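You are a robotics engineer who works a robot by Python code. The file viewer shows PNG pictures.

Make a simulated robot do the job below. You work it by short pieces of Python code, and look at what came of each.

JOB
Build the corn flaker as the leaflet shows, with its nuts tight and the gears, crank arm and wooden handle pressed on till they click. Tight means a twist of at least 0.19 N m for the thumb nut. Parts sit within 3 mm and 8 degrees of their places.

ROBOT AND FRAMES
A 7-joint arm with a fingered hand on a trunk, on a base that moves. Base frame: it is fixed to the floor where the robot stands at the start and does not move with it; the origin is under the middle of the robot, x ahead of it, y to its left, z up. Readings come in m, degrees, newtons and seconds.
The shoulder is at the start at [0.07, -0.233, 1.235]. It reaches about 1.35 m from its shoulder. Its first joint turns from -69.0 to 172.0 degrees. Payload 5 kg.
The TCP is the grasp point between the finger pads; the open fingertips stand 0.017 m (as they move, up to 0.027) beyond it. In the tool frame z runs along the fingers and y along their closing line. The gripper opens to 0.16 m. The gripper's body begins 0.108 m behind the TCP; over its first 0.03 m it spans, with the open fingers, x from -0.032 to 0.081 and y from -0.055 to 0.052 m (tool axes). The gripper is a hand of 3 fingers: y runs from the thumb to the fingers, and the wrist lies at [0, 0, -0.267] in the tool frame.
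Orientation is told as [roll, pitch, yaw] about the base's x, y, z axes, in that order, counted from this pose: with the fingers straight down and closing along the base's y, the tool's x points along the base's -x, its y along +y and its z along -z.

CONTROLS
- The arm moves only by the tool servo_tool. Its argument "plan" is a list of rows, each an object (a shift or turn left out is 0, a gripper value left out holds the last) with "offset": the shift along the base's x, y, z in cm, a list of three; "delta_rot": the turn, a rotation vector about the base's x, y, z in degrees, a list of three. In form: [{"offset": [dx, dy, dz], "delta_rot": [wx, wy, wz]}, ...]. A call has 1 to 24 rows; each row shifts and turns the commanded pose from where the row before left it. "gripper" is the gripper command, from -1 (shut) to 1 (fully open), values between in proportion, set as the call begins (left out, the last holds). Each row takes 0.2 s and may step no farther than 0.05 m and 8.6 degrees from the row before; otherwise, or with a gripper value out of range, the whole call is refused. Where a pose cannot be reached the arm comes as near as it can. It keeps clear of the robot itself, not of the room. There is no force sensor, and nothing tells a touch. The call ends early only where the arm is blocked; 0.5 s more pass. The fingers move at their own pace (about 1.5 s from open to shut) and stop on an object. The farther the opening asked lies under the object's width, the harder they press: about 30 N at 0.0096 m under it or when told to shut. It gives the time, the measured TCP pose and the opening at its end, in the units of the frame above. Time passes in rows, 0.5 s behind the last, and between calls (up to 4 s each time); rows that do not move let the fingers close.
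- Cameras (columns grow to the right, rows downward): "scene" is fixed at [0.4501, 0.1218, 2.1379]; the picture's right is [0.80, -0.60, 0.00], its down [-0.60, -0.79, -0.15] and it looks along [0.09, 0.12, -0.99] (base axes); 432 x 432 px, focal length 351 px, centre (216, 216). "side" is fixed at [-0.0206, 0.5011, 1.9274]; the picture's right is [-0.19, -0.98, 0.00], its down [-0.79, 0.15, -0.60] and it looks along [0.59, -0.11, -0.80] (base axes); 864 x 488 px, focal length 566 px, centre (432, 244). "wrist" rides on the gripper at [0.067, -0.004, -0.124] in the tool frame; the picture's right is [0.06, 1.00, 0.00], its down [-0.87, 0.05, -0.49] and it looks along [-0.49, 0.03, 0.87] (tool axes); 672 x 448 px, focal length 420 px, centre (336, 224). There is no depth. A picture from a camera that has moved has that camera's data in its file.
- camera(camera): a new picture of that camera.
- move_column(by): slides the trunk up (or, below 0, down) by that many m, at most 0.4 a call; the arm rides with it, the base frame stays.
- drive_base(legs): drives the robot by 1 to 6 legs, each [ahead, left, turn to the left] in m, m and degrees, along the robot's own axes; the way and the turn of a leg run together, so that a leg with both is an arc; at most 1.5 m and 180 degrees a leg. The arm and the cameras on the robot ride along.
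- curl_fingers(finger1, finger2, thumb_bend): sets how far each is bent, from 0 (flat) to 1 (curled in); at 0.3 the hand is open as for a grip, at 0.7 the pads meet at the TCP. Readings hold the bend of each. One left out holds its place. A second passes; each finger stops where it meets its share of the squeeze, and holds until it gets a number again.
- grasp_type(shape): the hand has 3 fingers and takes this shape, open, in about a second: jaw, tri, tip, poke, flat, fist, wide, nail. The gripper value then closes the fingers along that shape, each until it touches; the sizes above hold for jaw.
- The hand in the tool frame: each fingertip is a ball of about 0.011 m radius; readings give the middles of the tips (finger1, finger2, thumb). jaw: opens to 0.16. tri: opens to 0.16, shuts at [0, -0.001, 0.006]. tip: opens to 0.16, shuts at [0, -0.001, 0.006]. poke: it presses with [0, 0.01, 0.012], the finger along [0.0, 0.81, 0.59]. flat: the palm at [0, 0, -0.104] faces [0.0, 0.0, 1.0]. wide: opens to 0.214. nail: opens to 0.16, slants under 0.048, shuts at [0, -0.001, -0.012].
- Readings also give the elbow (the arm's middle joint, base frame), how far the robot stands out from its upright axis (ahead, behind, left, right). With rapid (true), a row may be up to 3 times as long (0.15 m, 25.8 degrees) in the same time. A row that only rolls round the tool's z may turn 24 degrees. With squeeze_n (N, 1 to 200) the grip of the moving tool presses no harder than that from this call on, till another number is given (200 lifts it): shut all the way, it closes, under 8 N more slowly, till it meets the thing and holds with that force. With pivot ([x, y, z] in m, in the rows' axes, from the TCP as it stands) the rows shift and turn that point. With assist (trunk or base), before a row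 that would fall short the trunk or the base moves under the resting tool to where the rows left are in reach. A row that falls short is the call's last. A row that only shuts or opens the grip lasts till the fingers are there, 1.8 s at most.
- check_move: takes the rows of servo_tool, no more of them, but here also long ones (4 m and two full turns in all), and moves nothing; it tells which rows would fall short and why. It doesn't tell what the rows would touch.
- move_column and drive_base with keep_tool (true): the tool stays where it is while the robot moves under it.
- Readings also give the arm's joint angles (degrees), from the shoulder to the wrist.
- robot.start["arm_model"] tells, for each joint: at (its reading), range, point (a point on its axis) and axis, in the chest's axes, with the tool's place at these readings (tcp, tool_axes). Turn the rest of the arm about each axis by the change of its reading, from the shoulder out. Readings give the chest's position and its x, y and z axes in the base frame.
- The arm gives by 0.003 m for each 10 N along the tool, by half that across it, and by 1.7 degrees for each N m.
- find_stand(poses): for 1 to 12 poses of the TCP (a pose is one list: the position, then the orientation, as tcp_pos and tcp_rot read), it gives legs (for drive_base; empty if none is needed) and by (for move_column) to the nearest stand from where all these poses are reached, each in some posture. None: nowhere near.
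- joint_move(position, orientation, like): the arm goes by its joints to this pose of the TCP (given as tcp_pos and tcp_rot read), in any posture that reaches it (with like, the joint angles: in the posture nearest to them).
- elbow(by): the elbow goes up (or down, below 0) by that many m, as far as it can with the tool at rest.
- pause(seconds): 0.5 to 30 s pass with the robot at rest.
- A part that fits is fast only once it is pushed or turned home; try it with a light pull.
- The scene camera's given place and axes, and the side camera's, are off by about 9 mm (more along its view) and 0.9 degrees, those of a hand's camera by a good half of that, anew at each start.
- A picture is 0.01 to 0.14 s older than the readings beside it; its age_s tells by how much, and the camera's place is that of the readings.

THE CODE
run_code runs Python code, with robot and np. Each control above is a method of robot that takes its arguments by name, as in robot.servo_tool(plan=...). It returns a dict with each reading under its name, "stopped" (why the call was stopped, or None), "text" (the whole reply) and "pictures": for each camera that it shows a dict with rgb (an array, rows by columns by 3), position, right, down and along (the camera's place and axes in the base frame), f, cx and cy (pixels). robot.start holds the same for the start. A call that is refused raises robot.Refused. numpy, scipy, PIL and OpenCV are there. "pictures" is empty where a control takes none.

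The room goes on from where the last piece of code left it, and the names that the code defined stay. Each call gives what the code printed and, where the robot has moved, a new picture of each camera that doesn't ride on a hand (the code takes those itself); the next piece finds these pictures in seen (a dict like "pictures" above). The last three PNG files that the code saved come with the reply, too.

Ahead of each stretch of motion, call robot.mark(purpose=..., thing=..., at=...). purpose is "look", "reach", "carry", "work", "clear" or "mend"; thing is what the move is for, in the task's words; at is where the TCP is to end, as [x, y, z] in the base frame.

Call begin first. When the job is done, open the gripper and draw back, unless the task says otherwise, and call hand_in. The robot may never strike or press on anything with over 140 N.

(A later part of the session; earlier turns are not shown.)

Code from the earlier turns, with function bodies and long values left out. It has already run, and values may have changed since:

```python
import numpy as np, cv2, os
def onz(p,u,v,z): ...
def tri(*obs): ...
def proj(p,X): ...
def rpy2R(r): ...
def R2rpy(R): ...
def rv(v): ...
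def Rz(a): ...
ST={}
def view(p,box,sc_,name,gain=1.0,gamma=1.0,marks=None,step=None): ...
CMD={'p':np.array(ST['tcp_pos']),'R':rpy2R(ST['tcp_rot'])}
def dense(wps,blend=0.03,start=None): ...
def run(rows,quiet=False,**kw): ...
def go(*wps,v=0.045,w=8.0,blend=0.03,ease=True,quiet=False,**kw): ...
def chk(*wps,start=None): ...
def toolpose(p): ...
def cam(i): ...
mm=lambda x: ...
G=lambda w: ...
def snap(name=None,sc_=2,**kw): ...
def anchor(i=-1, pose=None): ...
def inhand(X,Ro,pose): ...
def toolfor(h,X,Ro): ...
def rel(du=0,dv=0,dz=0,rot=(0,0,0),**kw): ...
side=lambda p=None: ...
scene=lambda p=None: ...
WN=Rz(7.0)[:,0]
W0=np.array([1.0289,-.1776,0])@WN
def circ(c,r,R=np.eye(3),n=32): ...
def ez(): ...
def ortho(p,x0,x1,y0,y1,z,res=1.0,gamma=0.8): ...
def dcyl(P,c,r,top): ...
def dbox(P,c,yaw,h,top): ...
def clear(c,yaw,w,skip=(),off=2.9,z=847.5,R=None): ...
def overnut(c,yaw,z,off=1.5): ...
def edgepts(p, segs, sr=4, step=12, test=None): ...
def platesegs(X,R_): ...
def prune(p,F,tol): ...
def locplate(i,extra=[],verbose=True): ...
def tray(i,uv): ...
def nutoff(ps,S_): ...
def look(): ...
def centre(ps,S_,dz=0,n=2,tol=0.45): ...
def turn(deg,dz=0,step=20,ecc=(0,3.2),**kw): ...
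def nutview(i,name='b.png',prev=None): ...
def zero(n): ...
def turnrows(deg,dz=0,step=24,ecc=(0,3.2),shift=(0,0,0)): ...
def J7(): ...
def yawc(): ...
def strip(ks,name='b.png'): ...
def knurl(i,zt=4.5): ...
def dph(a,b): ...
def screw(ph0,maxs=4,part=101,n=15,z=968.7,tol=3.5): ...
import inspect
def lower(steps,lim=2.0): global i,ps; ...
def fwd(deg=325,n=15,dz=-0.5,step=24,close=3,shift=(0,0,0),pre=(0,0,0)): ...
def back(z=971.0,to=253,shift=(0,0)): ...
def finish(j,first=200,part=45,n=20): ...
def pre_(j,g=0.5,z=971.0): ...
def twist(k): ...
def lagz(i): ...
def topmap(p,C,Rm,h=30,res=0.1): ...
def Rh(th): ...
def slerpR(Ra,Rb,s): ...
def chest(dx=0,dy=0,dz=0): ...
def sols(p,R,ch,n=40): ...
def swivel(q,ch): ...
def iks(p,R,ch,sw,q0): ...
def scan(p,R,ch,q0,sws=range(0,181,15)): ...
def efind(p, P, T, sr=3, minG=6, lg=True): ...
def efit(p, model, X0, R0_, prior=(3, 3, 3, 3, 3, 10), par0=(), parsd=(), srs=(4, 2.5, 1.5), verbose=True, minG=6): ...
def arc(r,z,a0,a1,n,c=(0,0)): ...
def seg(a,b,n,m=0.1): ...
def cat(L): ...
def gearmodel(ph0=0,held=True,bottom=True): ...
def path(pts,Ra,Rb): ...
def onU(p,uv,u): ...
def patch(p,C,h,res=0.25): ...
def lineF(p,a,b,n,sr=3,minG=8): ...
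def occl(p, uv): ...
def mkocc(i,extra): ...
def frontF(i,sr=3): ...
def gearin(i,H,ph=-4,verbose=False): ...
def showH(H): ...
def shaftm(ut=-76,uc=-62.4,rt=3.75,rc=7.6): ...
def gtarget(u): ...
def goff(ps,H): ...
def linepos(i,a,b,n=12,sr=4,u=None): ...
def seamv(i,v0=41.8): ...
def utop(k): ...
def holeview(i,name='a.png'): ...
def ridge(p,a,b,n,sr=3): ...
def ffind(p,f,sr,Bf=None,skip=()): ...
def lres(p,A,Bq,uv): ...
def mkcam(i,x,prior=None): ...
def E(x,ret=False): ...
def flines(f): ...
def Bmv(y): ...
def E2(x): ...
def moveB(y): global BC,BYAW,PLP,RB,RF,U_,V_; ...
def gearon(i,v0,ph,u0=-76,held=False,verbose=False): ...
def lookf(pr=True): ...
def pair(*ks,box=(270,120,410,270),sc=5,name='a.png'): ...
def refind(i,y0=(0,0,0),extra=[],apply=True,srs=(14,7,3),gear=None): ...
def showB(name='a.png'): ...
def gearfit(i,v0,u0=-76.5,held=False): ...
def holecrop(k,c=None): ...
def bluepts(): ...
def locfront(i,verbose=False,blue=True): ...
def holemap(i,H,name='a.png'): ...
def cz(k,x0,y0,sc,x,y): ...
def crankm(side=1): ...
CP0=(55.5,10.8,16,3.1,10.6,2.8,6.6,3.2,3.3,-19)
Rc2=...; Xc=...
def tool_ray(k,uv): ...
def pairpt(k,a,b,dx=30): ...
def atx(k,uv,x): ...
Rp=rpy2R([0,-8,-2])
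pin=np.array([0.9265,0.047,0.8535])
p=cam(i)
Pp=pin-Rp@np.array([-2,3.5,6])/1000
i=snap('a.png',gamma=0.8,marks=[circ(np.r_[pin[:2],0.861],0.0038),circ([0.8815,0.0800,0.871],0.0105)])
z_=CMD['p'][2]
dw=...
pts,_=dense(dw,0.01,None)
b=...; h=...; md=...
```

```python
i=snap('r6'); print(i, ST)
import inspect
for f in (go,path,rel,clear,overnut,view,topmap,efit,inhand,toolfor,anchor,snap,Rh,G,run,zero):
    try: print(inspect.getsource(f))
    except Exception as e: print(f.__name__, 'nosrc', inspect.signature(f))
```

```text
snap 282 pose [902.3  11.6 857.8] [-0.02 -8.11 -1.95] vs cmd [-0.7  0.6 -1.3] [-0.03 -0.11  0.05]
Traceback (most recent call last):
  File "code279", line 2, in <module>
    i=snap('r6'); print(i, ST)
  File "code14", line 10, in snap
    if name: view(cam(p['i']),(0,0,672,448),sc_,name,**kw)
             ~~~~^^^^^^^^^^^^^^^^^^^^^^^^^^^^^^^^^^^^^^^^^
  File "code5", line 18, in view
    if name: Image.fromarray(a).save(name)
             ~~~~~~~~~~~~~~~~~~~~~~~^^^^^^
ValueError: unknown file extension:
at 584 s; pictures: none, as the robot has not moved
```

```python
view(cam(282),(0,0,672,448),2,'r6.png')
print(ST)
import inspect
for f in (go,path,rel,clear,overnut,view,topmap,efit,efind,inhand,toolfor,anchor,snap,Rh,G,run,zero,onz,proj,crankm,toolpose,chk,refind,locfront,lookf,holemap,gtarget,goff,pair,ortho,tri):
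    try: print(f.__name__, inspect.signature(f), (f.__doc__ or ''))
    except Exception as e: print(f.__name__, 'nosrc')
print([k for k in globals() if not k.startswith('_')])
```

```text
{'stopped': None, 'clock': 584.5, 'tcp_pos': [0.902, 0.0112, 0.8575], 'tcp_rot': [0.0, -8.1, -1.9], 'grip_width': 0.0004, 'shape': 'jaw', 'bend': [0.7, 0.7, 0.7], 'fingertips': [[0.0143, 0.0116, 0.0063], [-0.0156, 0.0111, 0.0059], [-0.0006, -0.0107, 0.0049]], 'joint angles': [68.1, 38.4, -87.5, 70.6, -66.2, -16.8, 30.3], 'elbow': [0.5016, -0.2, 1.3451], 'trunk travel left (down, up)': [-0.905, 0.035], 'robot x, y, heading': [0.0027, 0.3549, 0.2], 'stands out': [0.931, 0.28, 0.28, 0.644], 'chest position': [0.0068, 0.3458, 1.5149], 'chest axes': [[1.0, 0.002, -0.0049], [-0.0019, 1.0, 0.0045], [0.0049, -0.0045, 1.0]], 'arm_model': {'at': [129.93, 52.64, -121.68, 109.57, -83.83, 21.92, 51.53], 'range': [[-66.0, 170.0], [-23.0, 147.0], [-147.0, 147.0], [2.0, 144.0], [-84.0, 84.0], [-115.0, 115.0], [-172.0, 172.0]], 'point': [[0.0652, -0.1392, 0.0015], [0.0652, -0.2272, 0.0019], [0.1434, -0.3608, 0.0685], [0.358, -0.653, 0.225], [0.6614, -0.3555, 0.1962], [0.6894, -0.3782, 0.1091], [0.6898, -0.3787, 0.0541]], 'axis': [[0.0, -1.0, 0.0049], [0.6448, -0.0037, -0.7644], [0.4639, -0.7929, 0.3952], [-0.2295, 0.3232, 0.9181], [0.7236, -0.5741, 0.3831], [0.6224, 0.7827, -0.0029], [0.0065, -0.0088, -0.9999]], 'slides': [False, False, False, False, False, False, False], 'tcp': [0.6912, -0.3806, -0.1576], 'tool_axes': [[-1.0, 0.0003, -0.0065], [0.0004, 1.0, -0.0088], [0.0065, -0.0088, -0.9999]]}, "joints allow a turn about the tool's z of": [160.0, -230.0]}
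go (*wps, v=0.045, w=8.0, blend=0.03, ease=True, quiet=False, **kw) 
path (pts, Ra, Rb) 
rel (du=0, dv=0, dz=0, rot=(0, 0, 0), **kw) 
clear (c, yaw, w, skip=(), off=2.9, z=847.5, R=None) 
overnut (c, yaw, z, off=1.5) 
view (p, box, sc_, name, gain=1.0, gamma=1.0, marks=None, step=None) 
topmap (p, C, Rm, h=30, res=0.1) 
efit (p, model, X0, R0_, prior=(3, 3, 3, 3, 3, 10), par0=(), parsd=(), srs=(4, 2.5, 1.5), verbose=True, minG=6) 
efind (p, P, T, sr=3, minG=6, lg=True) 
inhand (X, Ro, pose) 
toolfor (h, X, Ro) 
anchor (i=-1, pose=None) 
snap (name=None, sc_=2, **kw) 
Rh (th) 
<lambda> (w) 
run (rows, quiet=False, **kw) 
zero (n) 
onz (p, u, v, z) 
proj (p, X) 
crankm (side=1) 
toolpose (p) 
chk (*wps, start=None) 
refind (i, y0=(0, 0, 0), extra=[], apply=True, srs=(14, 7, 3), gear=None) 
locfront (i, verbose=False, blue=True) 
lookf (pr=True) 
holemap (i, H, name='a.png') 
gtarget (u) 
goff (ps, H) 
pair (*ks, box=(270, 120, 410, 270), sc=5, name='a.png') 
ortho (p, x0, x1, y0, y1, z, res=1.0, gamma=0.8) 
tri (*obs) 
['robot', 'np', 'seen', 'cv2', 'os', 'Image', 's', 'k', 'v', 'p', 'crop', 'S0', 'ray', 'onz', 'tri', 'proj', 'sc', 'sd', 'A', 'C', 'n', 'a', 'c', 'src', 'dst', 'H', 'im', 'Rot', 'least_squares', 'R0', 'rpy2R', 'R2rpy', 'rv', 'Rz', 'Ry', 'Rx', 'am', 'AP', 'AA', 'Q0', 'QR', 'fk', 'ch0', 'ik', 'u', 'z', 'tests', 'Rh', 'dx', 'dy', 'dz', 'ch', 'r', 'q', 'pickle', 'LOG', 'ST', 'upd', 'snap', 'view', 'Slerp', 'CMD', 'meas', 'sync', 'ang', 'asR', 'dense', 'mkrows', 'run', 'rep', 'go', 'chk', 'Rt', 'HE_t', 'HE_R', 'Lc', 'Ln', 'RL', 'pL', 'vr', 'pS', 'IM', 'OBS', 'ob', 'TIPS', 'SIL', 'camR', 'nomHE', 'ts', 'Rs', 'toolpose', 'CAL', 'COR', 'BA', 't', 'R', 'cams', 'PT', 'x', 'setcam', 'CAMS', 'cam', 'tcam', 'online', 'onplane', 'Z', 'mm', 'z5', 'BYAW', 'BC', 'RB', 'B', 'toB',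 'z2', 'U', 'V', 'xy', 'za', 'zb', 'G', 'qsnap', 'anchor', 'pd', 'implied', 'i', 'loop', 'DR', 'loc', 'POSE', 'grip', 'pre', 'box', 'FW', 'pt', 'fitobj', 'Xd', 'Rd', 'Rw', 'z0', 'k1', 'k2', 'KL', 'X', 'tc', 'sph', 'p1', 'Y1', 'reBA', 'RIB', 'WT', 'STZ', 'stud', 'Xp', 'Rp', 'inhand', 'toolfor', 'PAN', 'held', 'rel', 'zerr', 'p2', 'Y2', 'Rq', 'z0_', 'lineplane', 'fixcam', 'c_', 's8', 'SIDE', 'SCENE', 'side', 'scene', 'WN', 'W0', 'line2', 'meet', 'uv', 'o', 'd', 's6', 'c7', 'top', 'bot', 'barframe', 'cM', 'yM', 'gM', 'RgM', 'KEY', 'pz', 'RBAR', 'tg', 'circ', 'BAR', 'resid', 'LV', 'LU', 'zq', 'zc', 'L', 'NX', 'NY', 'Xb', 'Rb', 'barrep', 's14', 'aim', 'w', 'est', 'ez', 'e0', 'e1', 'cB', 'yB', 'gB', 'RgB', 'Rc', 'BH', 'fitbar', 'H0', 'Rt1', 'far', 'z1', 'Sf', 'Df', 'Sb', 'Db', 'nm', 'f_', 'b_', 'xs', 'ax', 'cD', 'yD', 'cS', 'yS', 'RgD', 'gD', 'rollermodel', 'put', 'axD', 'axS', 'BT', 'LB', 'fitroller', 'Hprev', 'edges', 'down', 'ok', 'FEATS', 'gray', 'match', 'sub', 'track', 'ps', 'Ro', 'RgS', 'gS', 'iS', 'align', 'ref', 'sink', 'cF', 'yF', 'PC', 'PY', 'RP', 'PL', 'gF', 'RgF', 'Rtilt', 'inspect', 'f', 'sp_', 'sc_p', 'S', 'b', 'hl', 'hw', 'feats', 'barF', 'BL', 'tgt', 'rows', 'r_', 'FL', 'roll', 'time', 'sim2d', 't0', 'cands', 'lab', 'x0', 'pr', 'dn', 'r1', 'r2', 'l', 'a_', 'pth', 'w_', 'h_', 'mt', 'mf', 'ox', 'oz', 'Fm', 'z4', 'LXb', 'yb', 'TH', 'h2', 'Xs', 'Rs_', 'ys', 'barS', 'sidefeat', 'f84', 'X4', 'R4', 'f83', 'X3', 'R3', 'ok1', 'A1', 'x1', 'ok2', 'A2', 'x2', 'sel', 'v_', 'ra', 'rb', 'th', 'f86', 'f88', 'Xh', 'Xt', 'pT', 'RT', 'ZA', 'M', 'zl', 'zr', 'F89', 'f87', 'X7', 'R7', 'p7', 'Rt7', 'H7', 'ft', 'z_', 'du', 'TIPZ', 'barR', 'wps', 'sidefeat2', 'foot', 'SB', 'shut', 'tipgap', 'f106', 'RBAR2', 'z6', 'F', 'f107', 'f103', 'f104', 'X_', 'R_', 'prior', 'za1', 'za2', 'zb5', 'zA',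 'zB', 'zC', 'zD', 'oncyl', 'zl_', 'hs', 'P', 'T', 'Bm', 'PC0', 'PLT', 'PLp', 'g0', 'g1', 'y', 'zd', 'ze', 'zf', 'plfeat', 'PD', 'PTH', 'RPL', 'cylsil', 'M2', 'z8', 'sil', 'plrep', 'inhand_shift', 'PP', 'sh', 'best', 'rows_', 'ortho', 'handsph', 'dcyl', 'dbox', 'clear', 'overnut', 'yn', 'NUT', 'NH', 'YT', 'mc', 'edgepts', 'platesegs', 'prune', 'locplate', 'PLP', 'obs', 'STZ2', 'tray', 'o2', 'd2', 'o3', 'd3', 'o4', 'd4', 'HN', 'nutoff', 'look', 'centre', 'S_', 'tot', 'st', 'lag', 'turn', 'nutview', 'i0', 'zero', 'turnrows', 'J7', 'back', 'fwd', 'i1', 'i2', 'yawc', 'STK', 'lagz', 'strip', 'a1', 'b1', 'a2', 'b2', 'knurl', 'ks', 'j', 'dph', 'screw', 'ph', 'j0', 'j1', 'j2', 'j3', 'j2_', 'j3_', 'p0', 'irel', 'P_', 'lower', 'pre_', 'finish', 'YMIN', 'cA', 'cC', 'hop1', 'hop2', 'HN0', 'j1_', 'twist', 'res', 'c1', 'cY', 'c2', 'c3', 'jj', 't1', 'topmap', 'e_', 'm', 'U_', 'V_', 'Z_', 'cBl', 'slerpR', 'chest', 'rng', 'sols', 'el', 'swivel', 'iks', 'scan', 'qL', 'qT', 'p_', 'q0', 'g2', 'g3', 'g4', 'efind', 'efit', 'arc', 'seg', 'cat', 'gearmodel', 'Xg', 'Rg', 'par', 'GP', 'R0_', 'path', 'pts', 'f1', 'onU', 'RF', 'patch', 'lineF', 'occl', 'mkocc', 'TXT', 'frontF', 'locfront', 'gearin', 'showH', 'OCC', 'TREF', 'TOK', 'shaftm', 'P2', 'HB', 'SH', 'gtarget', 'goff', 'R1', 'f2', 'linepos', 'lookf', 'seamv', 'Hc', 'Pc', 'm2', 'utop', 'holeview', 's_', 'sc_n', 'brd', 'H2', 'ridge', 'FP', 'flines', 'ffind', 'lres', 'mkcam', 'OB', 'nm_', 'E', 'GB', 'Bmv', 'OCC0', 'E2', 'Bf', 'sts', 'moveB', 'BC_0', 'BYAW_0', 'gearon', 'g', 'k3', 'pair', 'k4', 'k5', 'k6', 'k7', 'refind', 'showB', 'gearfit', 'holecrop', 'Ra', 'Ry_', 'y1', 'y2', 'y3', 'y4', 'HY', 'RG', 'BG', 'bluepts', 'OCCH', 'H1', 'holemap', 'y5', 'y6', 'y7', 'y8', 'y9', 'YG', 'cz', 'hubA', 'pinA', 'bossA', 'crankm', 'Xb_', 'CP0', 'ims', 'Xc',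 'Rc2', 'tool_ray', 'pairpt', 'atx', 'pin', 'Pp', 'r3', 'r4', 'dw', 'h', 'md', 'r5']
at 584 s; pictures: r6.png
```

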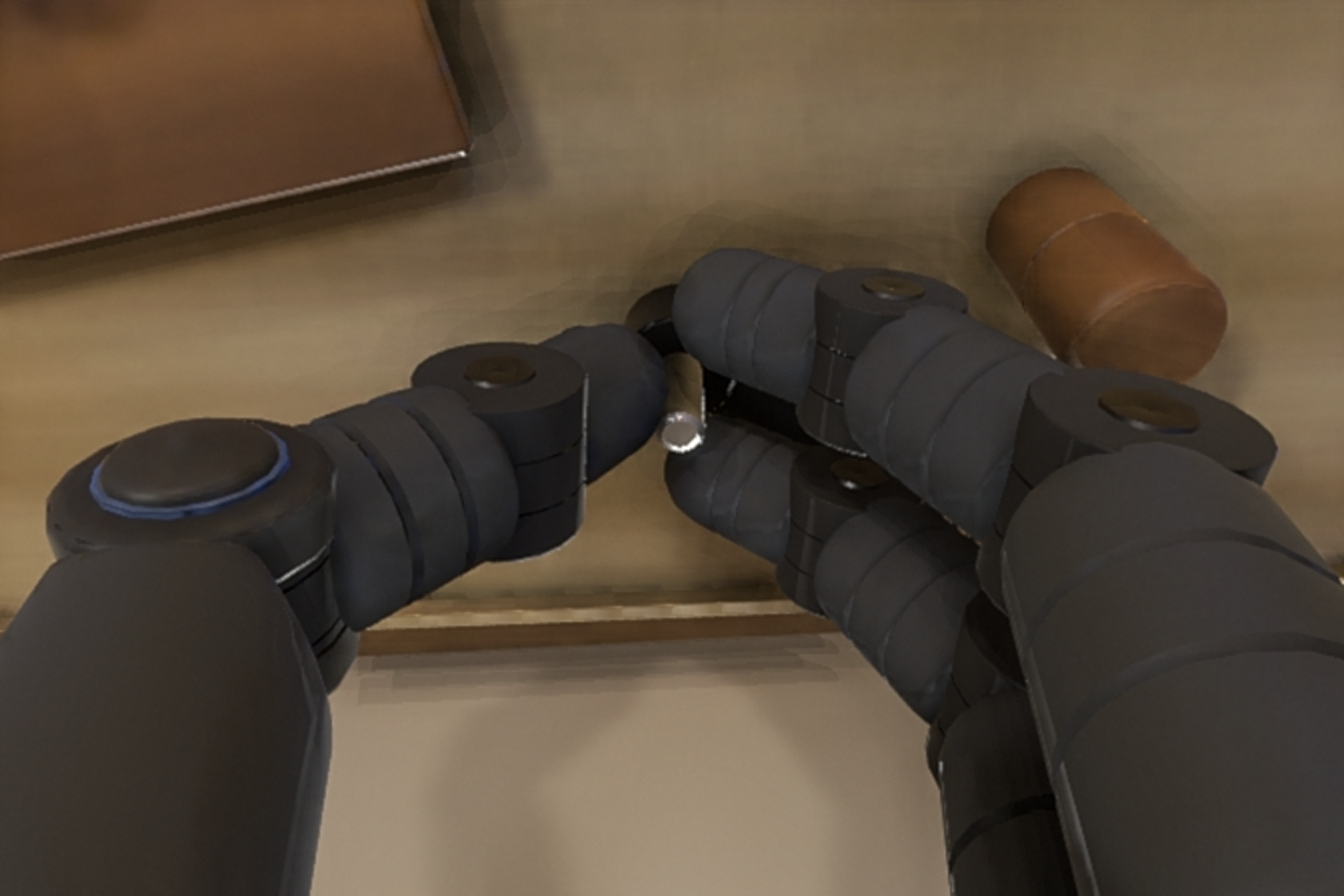

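```python
p=cam(282)
view(p,(290,120,470,280),7,'a.png',gamma=0.5)
print(dw, z_, CMD)
sp=scene(seen['scene']) if 'scene' in seen else None
print(seen.keys())
```

```text
[(array([0.9215, 0.023 , 0.8592]), array([[-0.9897,  0.0349,  0.1391],
       [ 0.0346,  0.9994, -0.0049],
       [-0.1392,  0.    , -0.9903]])), (array([0.903 , 0.011 , 0.8592]), array([[-0.9897,  0.0349,  0.1391],
       [ 0.0346,  0.9994, -0.0049],
       [-0.1392,  0.    , -0.9903]])), (array([0.86  , 0.006 , 0.8592]), array([[-0.9897,  0.0349,  0.1391],
       [ 0.0346,  0.9994, -0.0049],
       [-0.1392,  0.    , -0.9903]])), (array([0.783 , 0.    , 0.8592]), array([[-0.9897,  0.0349,  0.1391],
       [ 0.0346,  0.9994, -0.0049],
       [-0.1392,  0.    , -0.9903]]))] 0.8591632622105293 {'p': array([0.903 , 0.011 , 0.8592]), 'R': array([[-0.9897,  0.0349,  0.1391],
       [ 0.0346,  0.9994, -0.0049],
       [-0.1392, -0.    , -0.9903]])}
dict_keys(['scene', 'side'])
at 584 s; pictures: a.png
```

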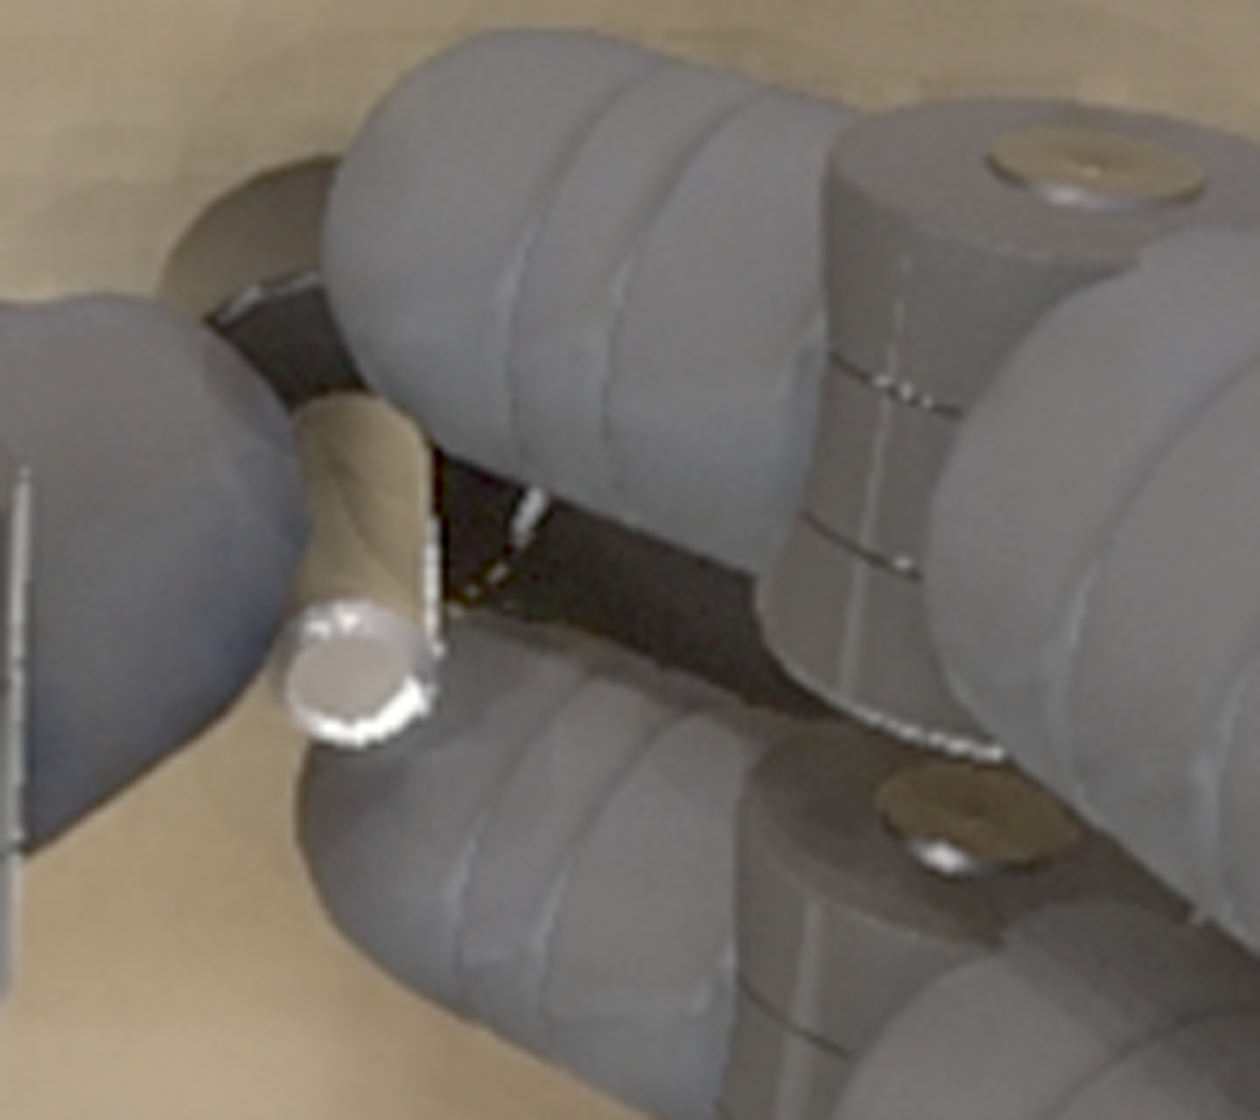

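```python
r=robot.camera(camera='scene'); ps_=scene(r['pictures']['scene'])
r=robot.camera(camera='side'); pd_=side(r['pictures']['side'])
print(proj(ps_,np.array([0.90,0.01,0.84])), proj(pd_,np.array([0.90,0.01,0.84])))
u0,v0=np.array(proj(pd_,np.array([0.88,0.03,0.84]))).ravel()[:2]
view(pd_,(int(u0-90),int(v0-70),int(u0+90),int(v0+70)),6,'b.png',gamma=0.7)
u0,v0=np.array(proj(ps_,np.array([0.88,0.03,0.84]))).ravel()[:2]
view(ps_,(int(u0-60),int(v0-50),int(u0+60),int(v0+50)),8,'c.png',gamma=0.7)
```

```text
[327.514  225.7061] [550.9128 187.5717]
at 584 s; pictures: b.png, c.png
```

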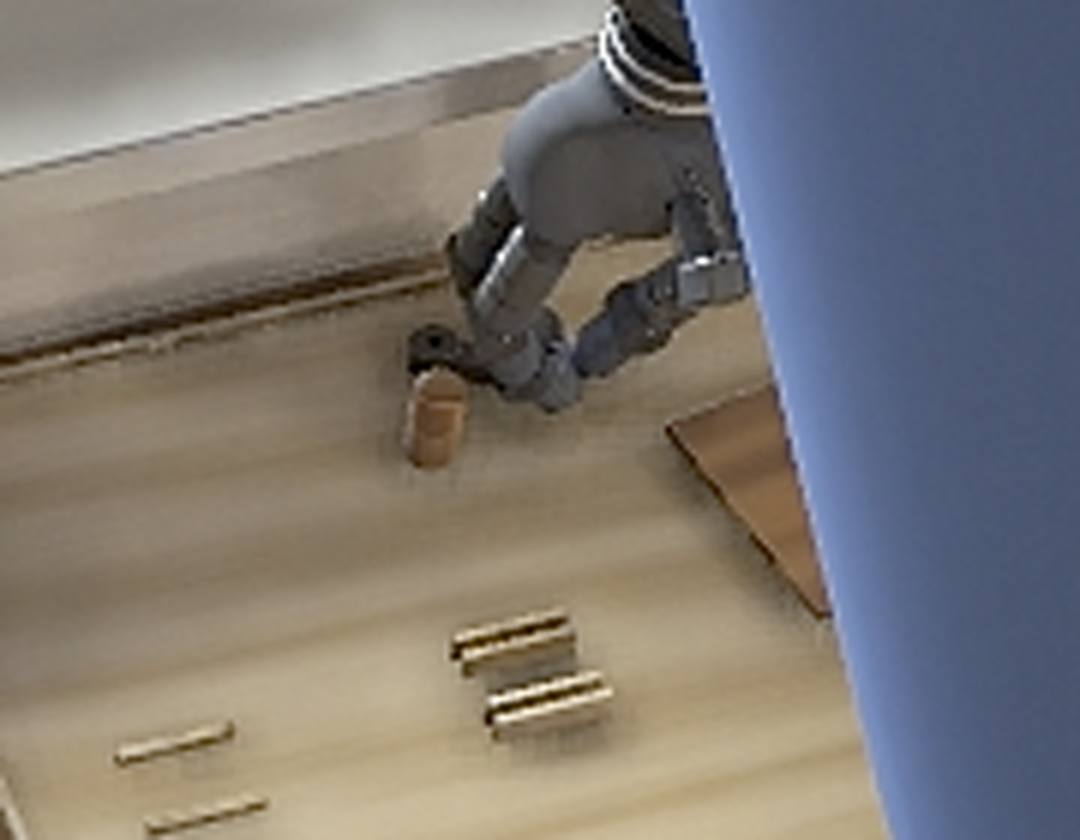

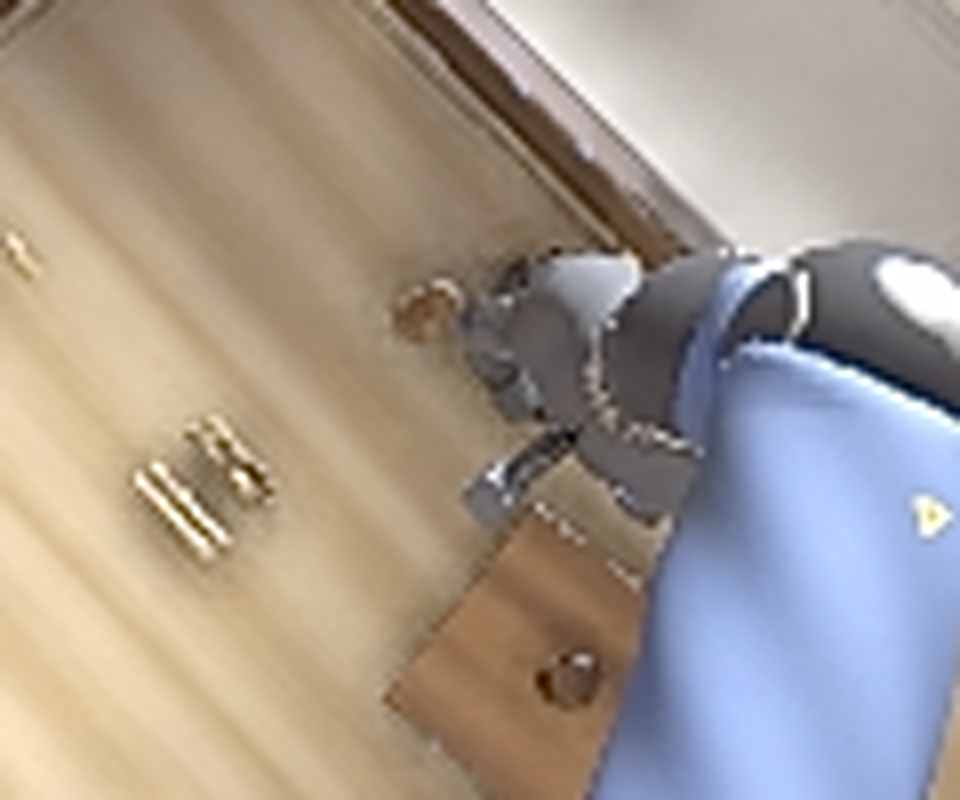

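```python
u0,v0=np.array(proj(pd_,np.array([0.88,0.03,0.84]))).ravel()[:2]
bx=(int(u0-90),int(v0-70))
print('hub',mm(onz(pd_,bx[0]+433/6-0.5,bx[1]+341/6-0.5,0.8407)))
print('handle top',mm(onz(pd_,bx[0]+442/6-0.5,bx[1]+386/6-0.5,0.870)))
print('lid corner',mm(onz(pd_,bx[0]+668/6-0.5,bx[1]+431/6-0.5,0.840)))
p=cam(282)
print('pin top',mm(onz(p,290+355/7,120+680/7,0.861)))
print('lid corner w',mm(onz(p,466/2,153/2,0.840)))
print('handle top w',mm(onz(p,1148/2,335/2,0.870)))
print('arm edge',mm(onz(p,290+520/7,120+615/7,0.838)),mm(onz(p,290+780/7,120+715/7,0.838)))
print('tray rim',mm(onz(p,400/2,615/2,0.838)),mm(onz(p,800/2,595/2,0.838)))
```

```text
hub [936.   64.6 840.7]
handle top [884.8  80.1 870. ]
lid corner [867.  -19.1 840. ]
pin top [905.7  14.5 861. ]
lid corner w [867.5 -20.7 840. ]
handle top w [879.6  78.3 870. ]
arm edge [917.9  24.2 838. ] [924.4  39.6 838. ]
tray rim [978.9 -50.2 838. ] [968.3  44.4 838. ]
at 584 s; pictures: none, as the robot has not moved
```

```python
def Rtl(yaw): return rv([0,0,yaw+2])@Rp if False else Rz(yaw+2)@Rp
Rp=rpy2R([0,-8,-2])
print(np.round(R2rpy(Rtl(-14)),1),np.round(R2rpy(Rtl(-24)),1))
robot.mark(purpose='carry',thing='crank arm',at=[0.822,0.003,z_])
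go((np.array([0.877,0.005,z_]),Rtl(-14)),(np.array([0.822,0.003,z_]),Rtl(-24)),v=0.010,w=4)
i=snap('a.png')
r=robot.camera(camera='side'); pd_=side(r['pictures']['side'])
view(pd_,(bx[0],bx[1],bx[0]+180,bx[1]+140),6,'b.png',gamma=0.7)
```

```text
[  0.  -8. -14.] [ -0.  -8. -24.]
t 586.8 tcp [0.8206 0.0041 0.8578] [0.2, -8.3, -23.9] err mm [-1.4  1.1 -1.4] deg [ 0.06 -0.35  0.13] w 0.0003 q [64.4, 44.0, -84.6, 83.9, -70.6, -24.2, 59.2]
snap 283 pose [821.1   3.9 858.2] [  0.21  -8.3  -23.95] vs cmd [-0.9  0.9 -1. ] [ 0.07 -0.36  0.08]
at 587 s; pictures: scene, side, a.png, b.png
```

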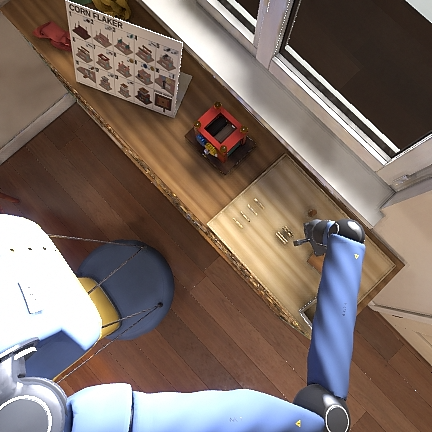

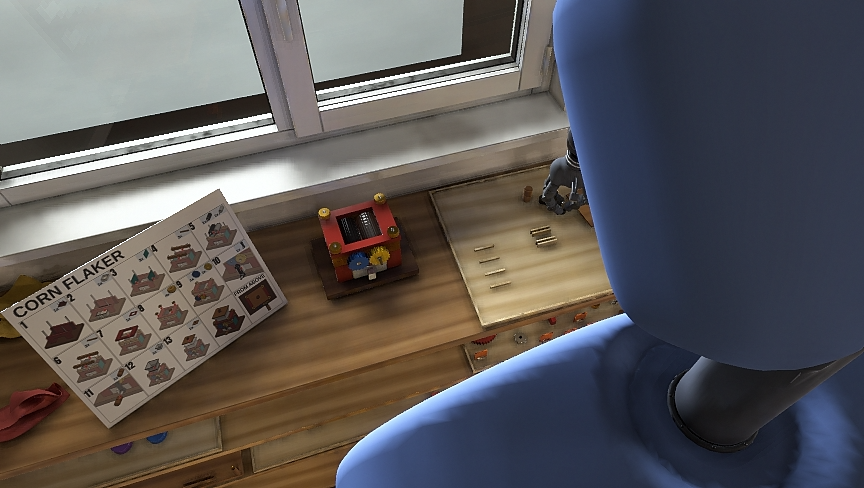

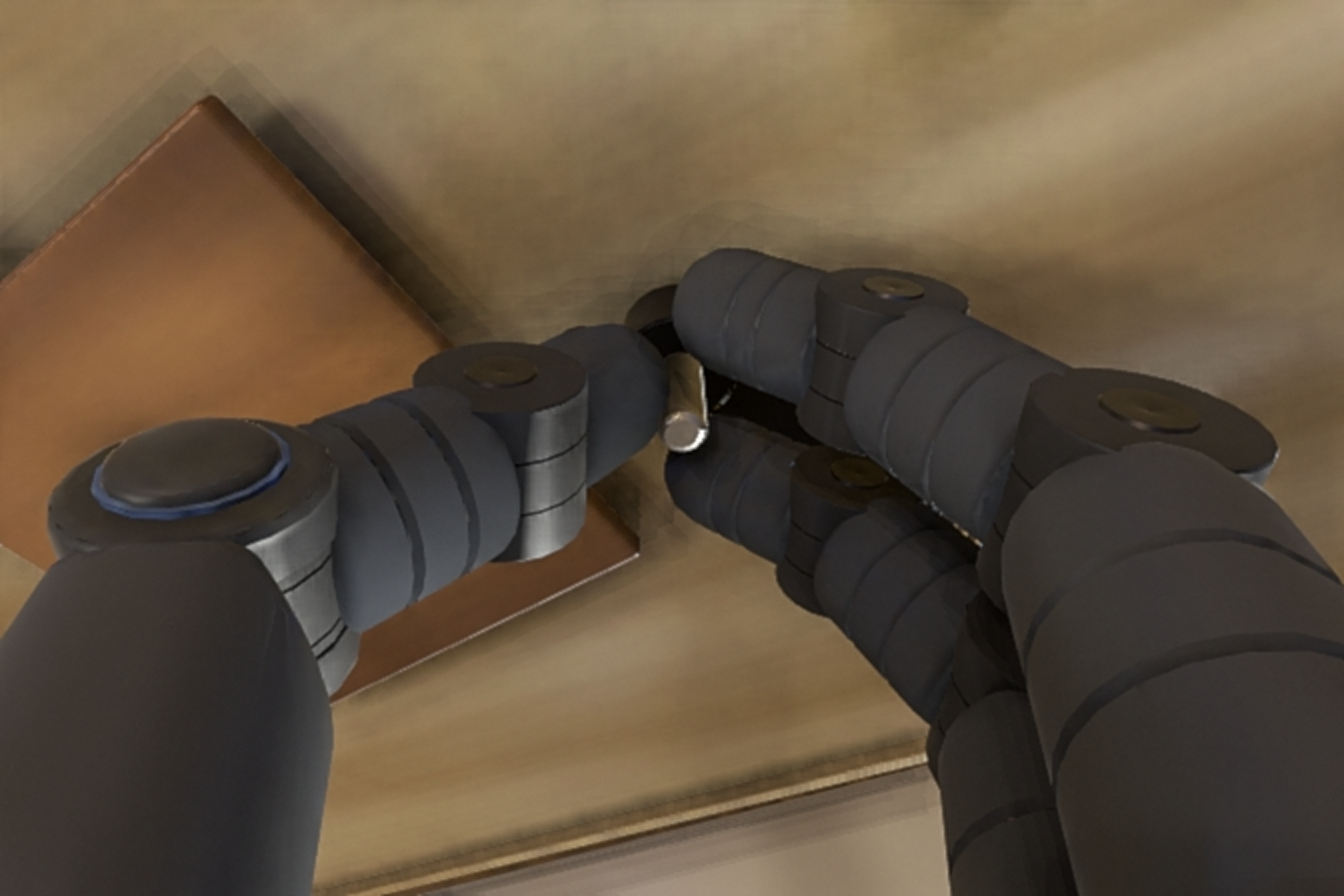

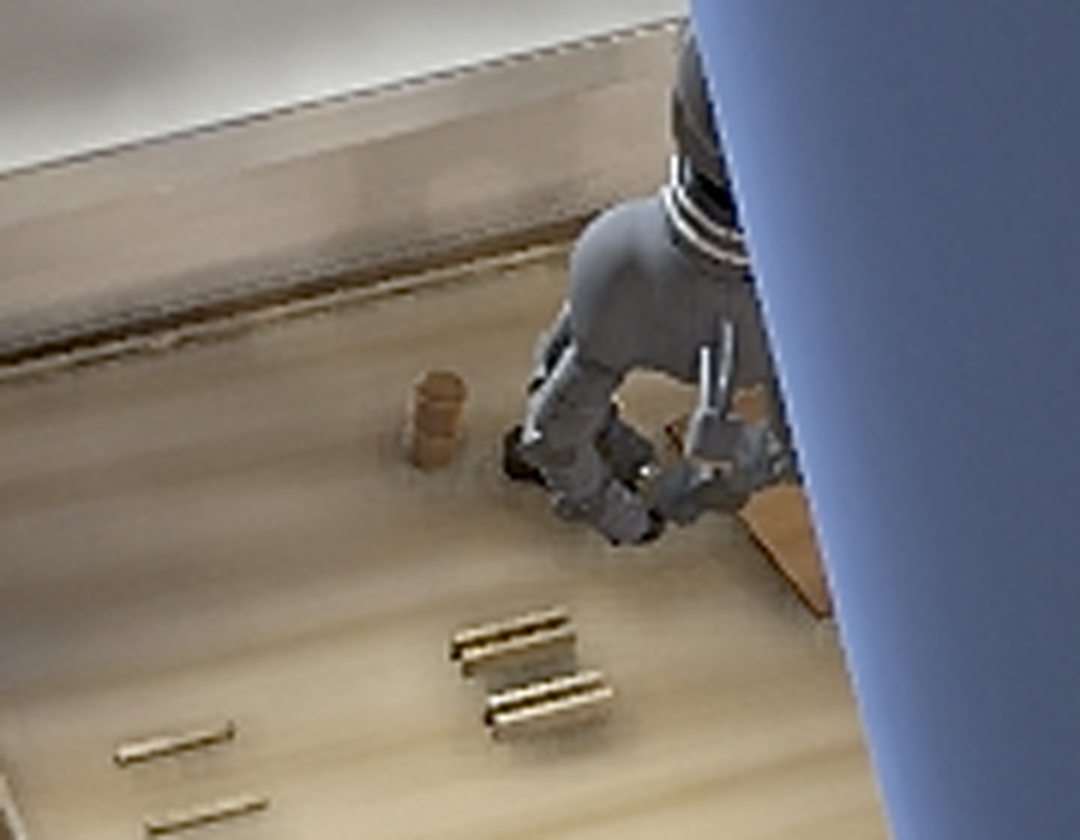

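```python
p=cam(283)
pin=onz(p,343.0,216.5,0.861); print(mm(pin))
phi=38.0
hub=pin[:2]+0.055*np.array([np.cos(np.radians(phi)),np.sin(np.radians(phi))]); print(mm(hub))
yawH=phi-159
Rh0=rpy2R([0,0,yawH])
pre=np.r_[hub,0.897]-Rh0@np.array([0,0.003,0]); 
wps=[(np.array([0.824,0.004,0.893]),Rtl(-24)),(np.r_[(pre[:2]+[0.824,0.004])/2,0.903],rpy2R([0,-3,-72])),(pre,Rh0)]
print(chk(*wps))
robot.mark(purpose='reach',thing='crank arm',at=[float(pre[0]),float(pre[1]),0.846])
run(zero(2),gripper=G(0.036),squeeze_n=200)
go(*wps,v=0.03,w=8.4,blend=0.008)
i=snap('a.png')
```

```text
[825.5   6.  861. ]
[868.9  39.8]
every row is in reach
fingertips at the last pose, as now bent (base frame): [[0.884, 0.05, 0.891], [0.868, 0.024, 0.891], [0.857, 0.048, 0.892]]
None
t 588.0 tcp [0.8218 0.0041 0.8587] [0.0, -8.2, -23.9] err mm [-0.2  1.1 -0.5] deg [-0.08 -0.18  0.1 ] w 0.0372 q [64.4, 43.9, -84.6, 83.7, -70.7, -24.1, 59.2]
t 591.2 tcp [0.8663 0.0412 0.8964] [-0.4, -0.2, -120.9] err mm [-0.  -0.2 -0.6] deg [0.03 0.45 0.1 ] w 0.037 q [72.7, 36.5, -90.1, 72.1, -76.0, -10.0, 155.5]
snap 284 pose [867.2  42.  896.6] [  -0.42   -0.22 -120.9 ] vs cmd [ 0.9  0.6 -0.4] [0.03 0.47 0.1 ]
at 591 s; pictures: scene, side, a.png
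```

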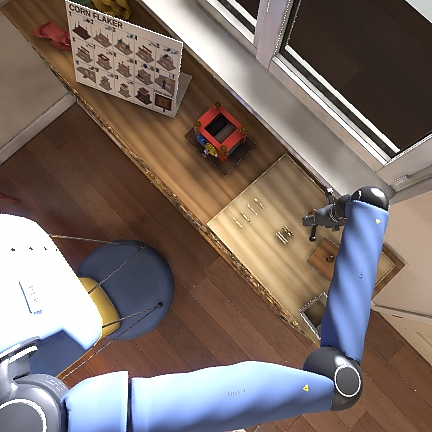

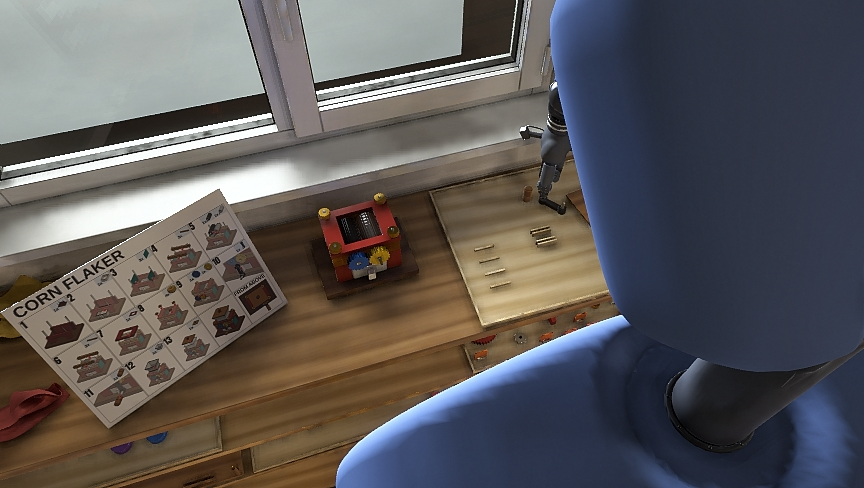

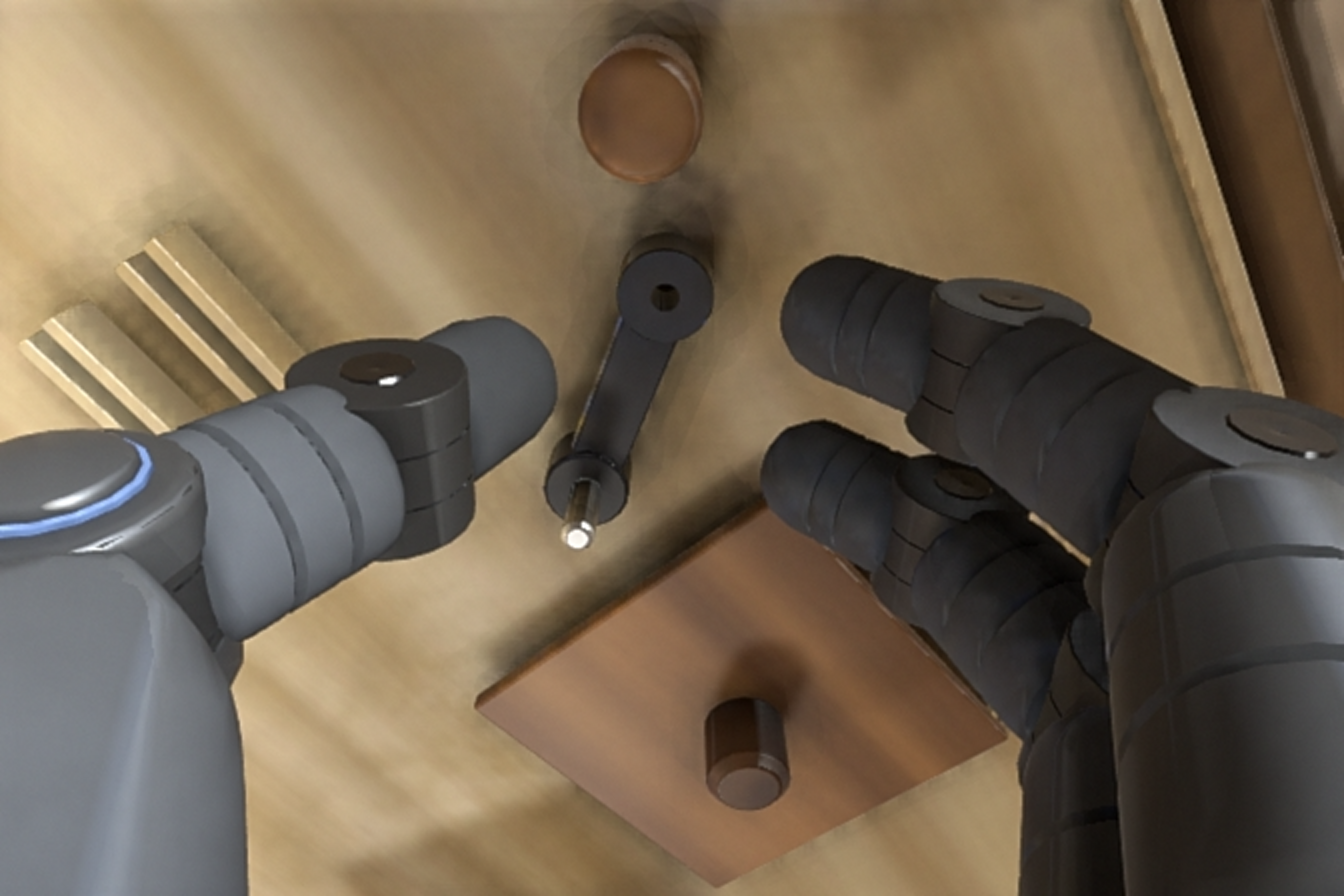

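```python
p=cam(284)
view(p,(255,100,375,290),6,'a.png',gamma=0.5)
hubA=onz(p,665.5/2-0.25,295/2-0.25,0.8407); pinA=onz(p,577/2-0.25,537/2-0.25,0.861); bossA=onz(p,586/2-0.25,490/2-0.25,0.840)
print(mm(hubA),mm(pinA),mm(bossA), np.linalg.norm(hubA[:2]-pinA[:2]), np.degrees(np.arctan2(*(hubA-pinA)[[1,0]])))
print(CP0, Xc, Rc2)
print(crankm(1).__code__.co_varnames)
print('handle',mm(onz(p,639/2-0.25,115/2-0.25,0.870)))
for uv in ((476,706),(718,886),(1006,737)): print('lid',mm(onz(p,uv[0]/2,uv[1]/2,0.840)))
print('knob',mm(onz(p,748/2,787/2,0.862)))
```

```text
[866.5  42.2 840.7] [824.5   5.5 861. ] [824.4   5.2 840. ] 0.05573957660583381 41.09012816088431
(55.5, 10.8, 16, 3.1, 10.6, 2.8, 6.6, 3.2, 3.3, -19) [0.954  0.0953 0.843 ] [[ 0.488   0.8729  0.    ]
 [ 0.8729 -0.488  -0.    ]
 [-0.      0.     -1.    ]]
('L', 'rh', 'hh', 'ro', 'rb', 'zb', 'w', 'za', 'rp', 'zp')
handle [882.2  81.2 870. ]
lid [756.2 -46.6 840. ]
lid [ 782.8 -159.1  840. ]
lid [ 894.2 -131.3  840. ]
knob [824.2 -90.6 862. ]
at 591 s; pictures: a.png
```

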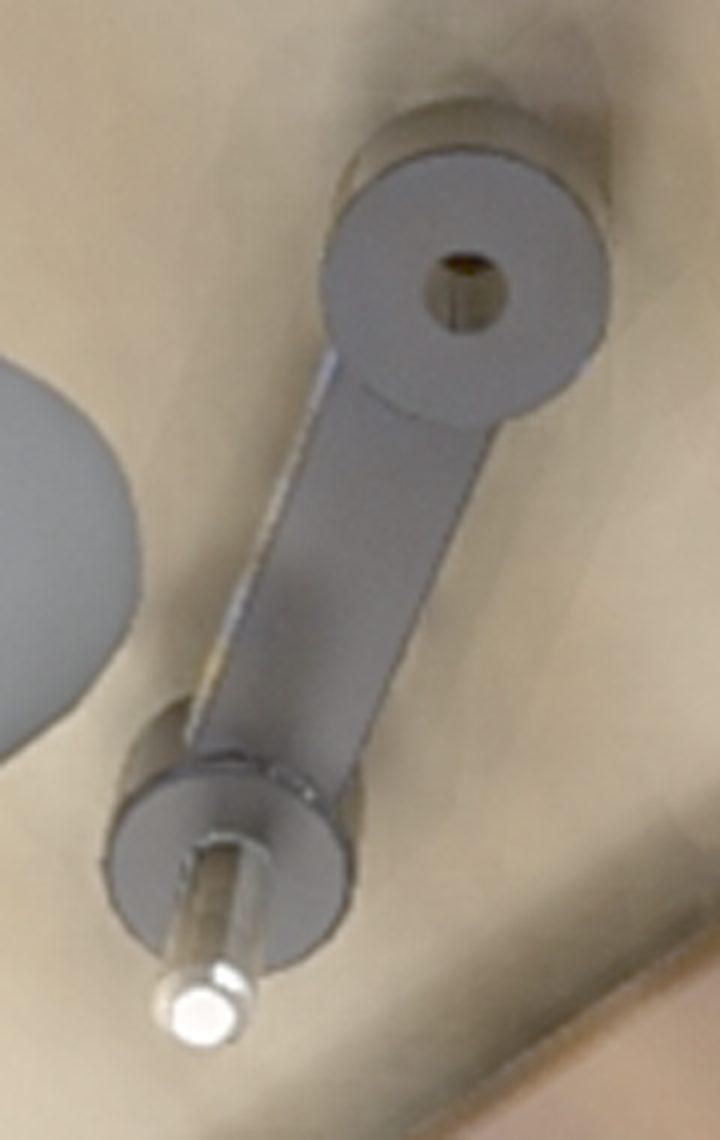

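```python
print(ST['fingertips'])
anchor(284)
yawH=41.1-159; Rh0=rpy2R([0,0,yawH])
tg=np.r_[hubA[:2],0.8475]-Rh0@np.array([0,0.0032,0])
robot.mark(purpose='reach',thing='crank arm',at=[float(x) for x in tg])
go((tg+[0,0,0.025],Rh0),(tg,Rh0),v=0.015,blend=0.005,gripper=G(0.027))
i=snap('a.png'); print(ST['fingertips'])
p=cam(i)
view(p,(250,110,430,310),5,'b.png',gamma=0.5)
```

```text
[[0.0153, 0.0284, 0.006], [-0.015, 0.0294, 0.0053], [-0.0004, -0.03, 0.0055]]
t 592.5 tcp [0.8633 0.0434 0.8476] [0.1, 0.2, -117.9] err mm [-0.3 -0.3  0.1] deg [ 0.13 -0.18 -0.  ] w 0.0253 q [70.3, 35.5, -92.0, 70.0, -71.4, -10.9, 151.0]
snap 285 pose [863.5  44.1 847.7] [   0.16    0.12 -117.87] vs cmd [-0.1  0.5  0.2] [ 0.04 -0.2   0.03]
[[0.0162, 0.0246, 0.0066], [-0.0153, 0.0236, 0.007], [-0.0003, -0.0249, 0.0043]]
at 593 s; pictures: scene, side, a.png, b.png
```

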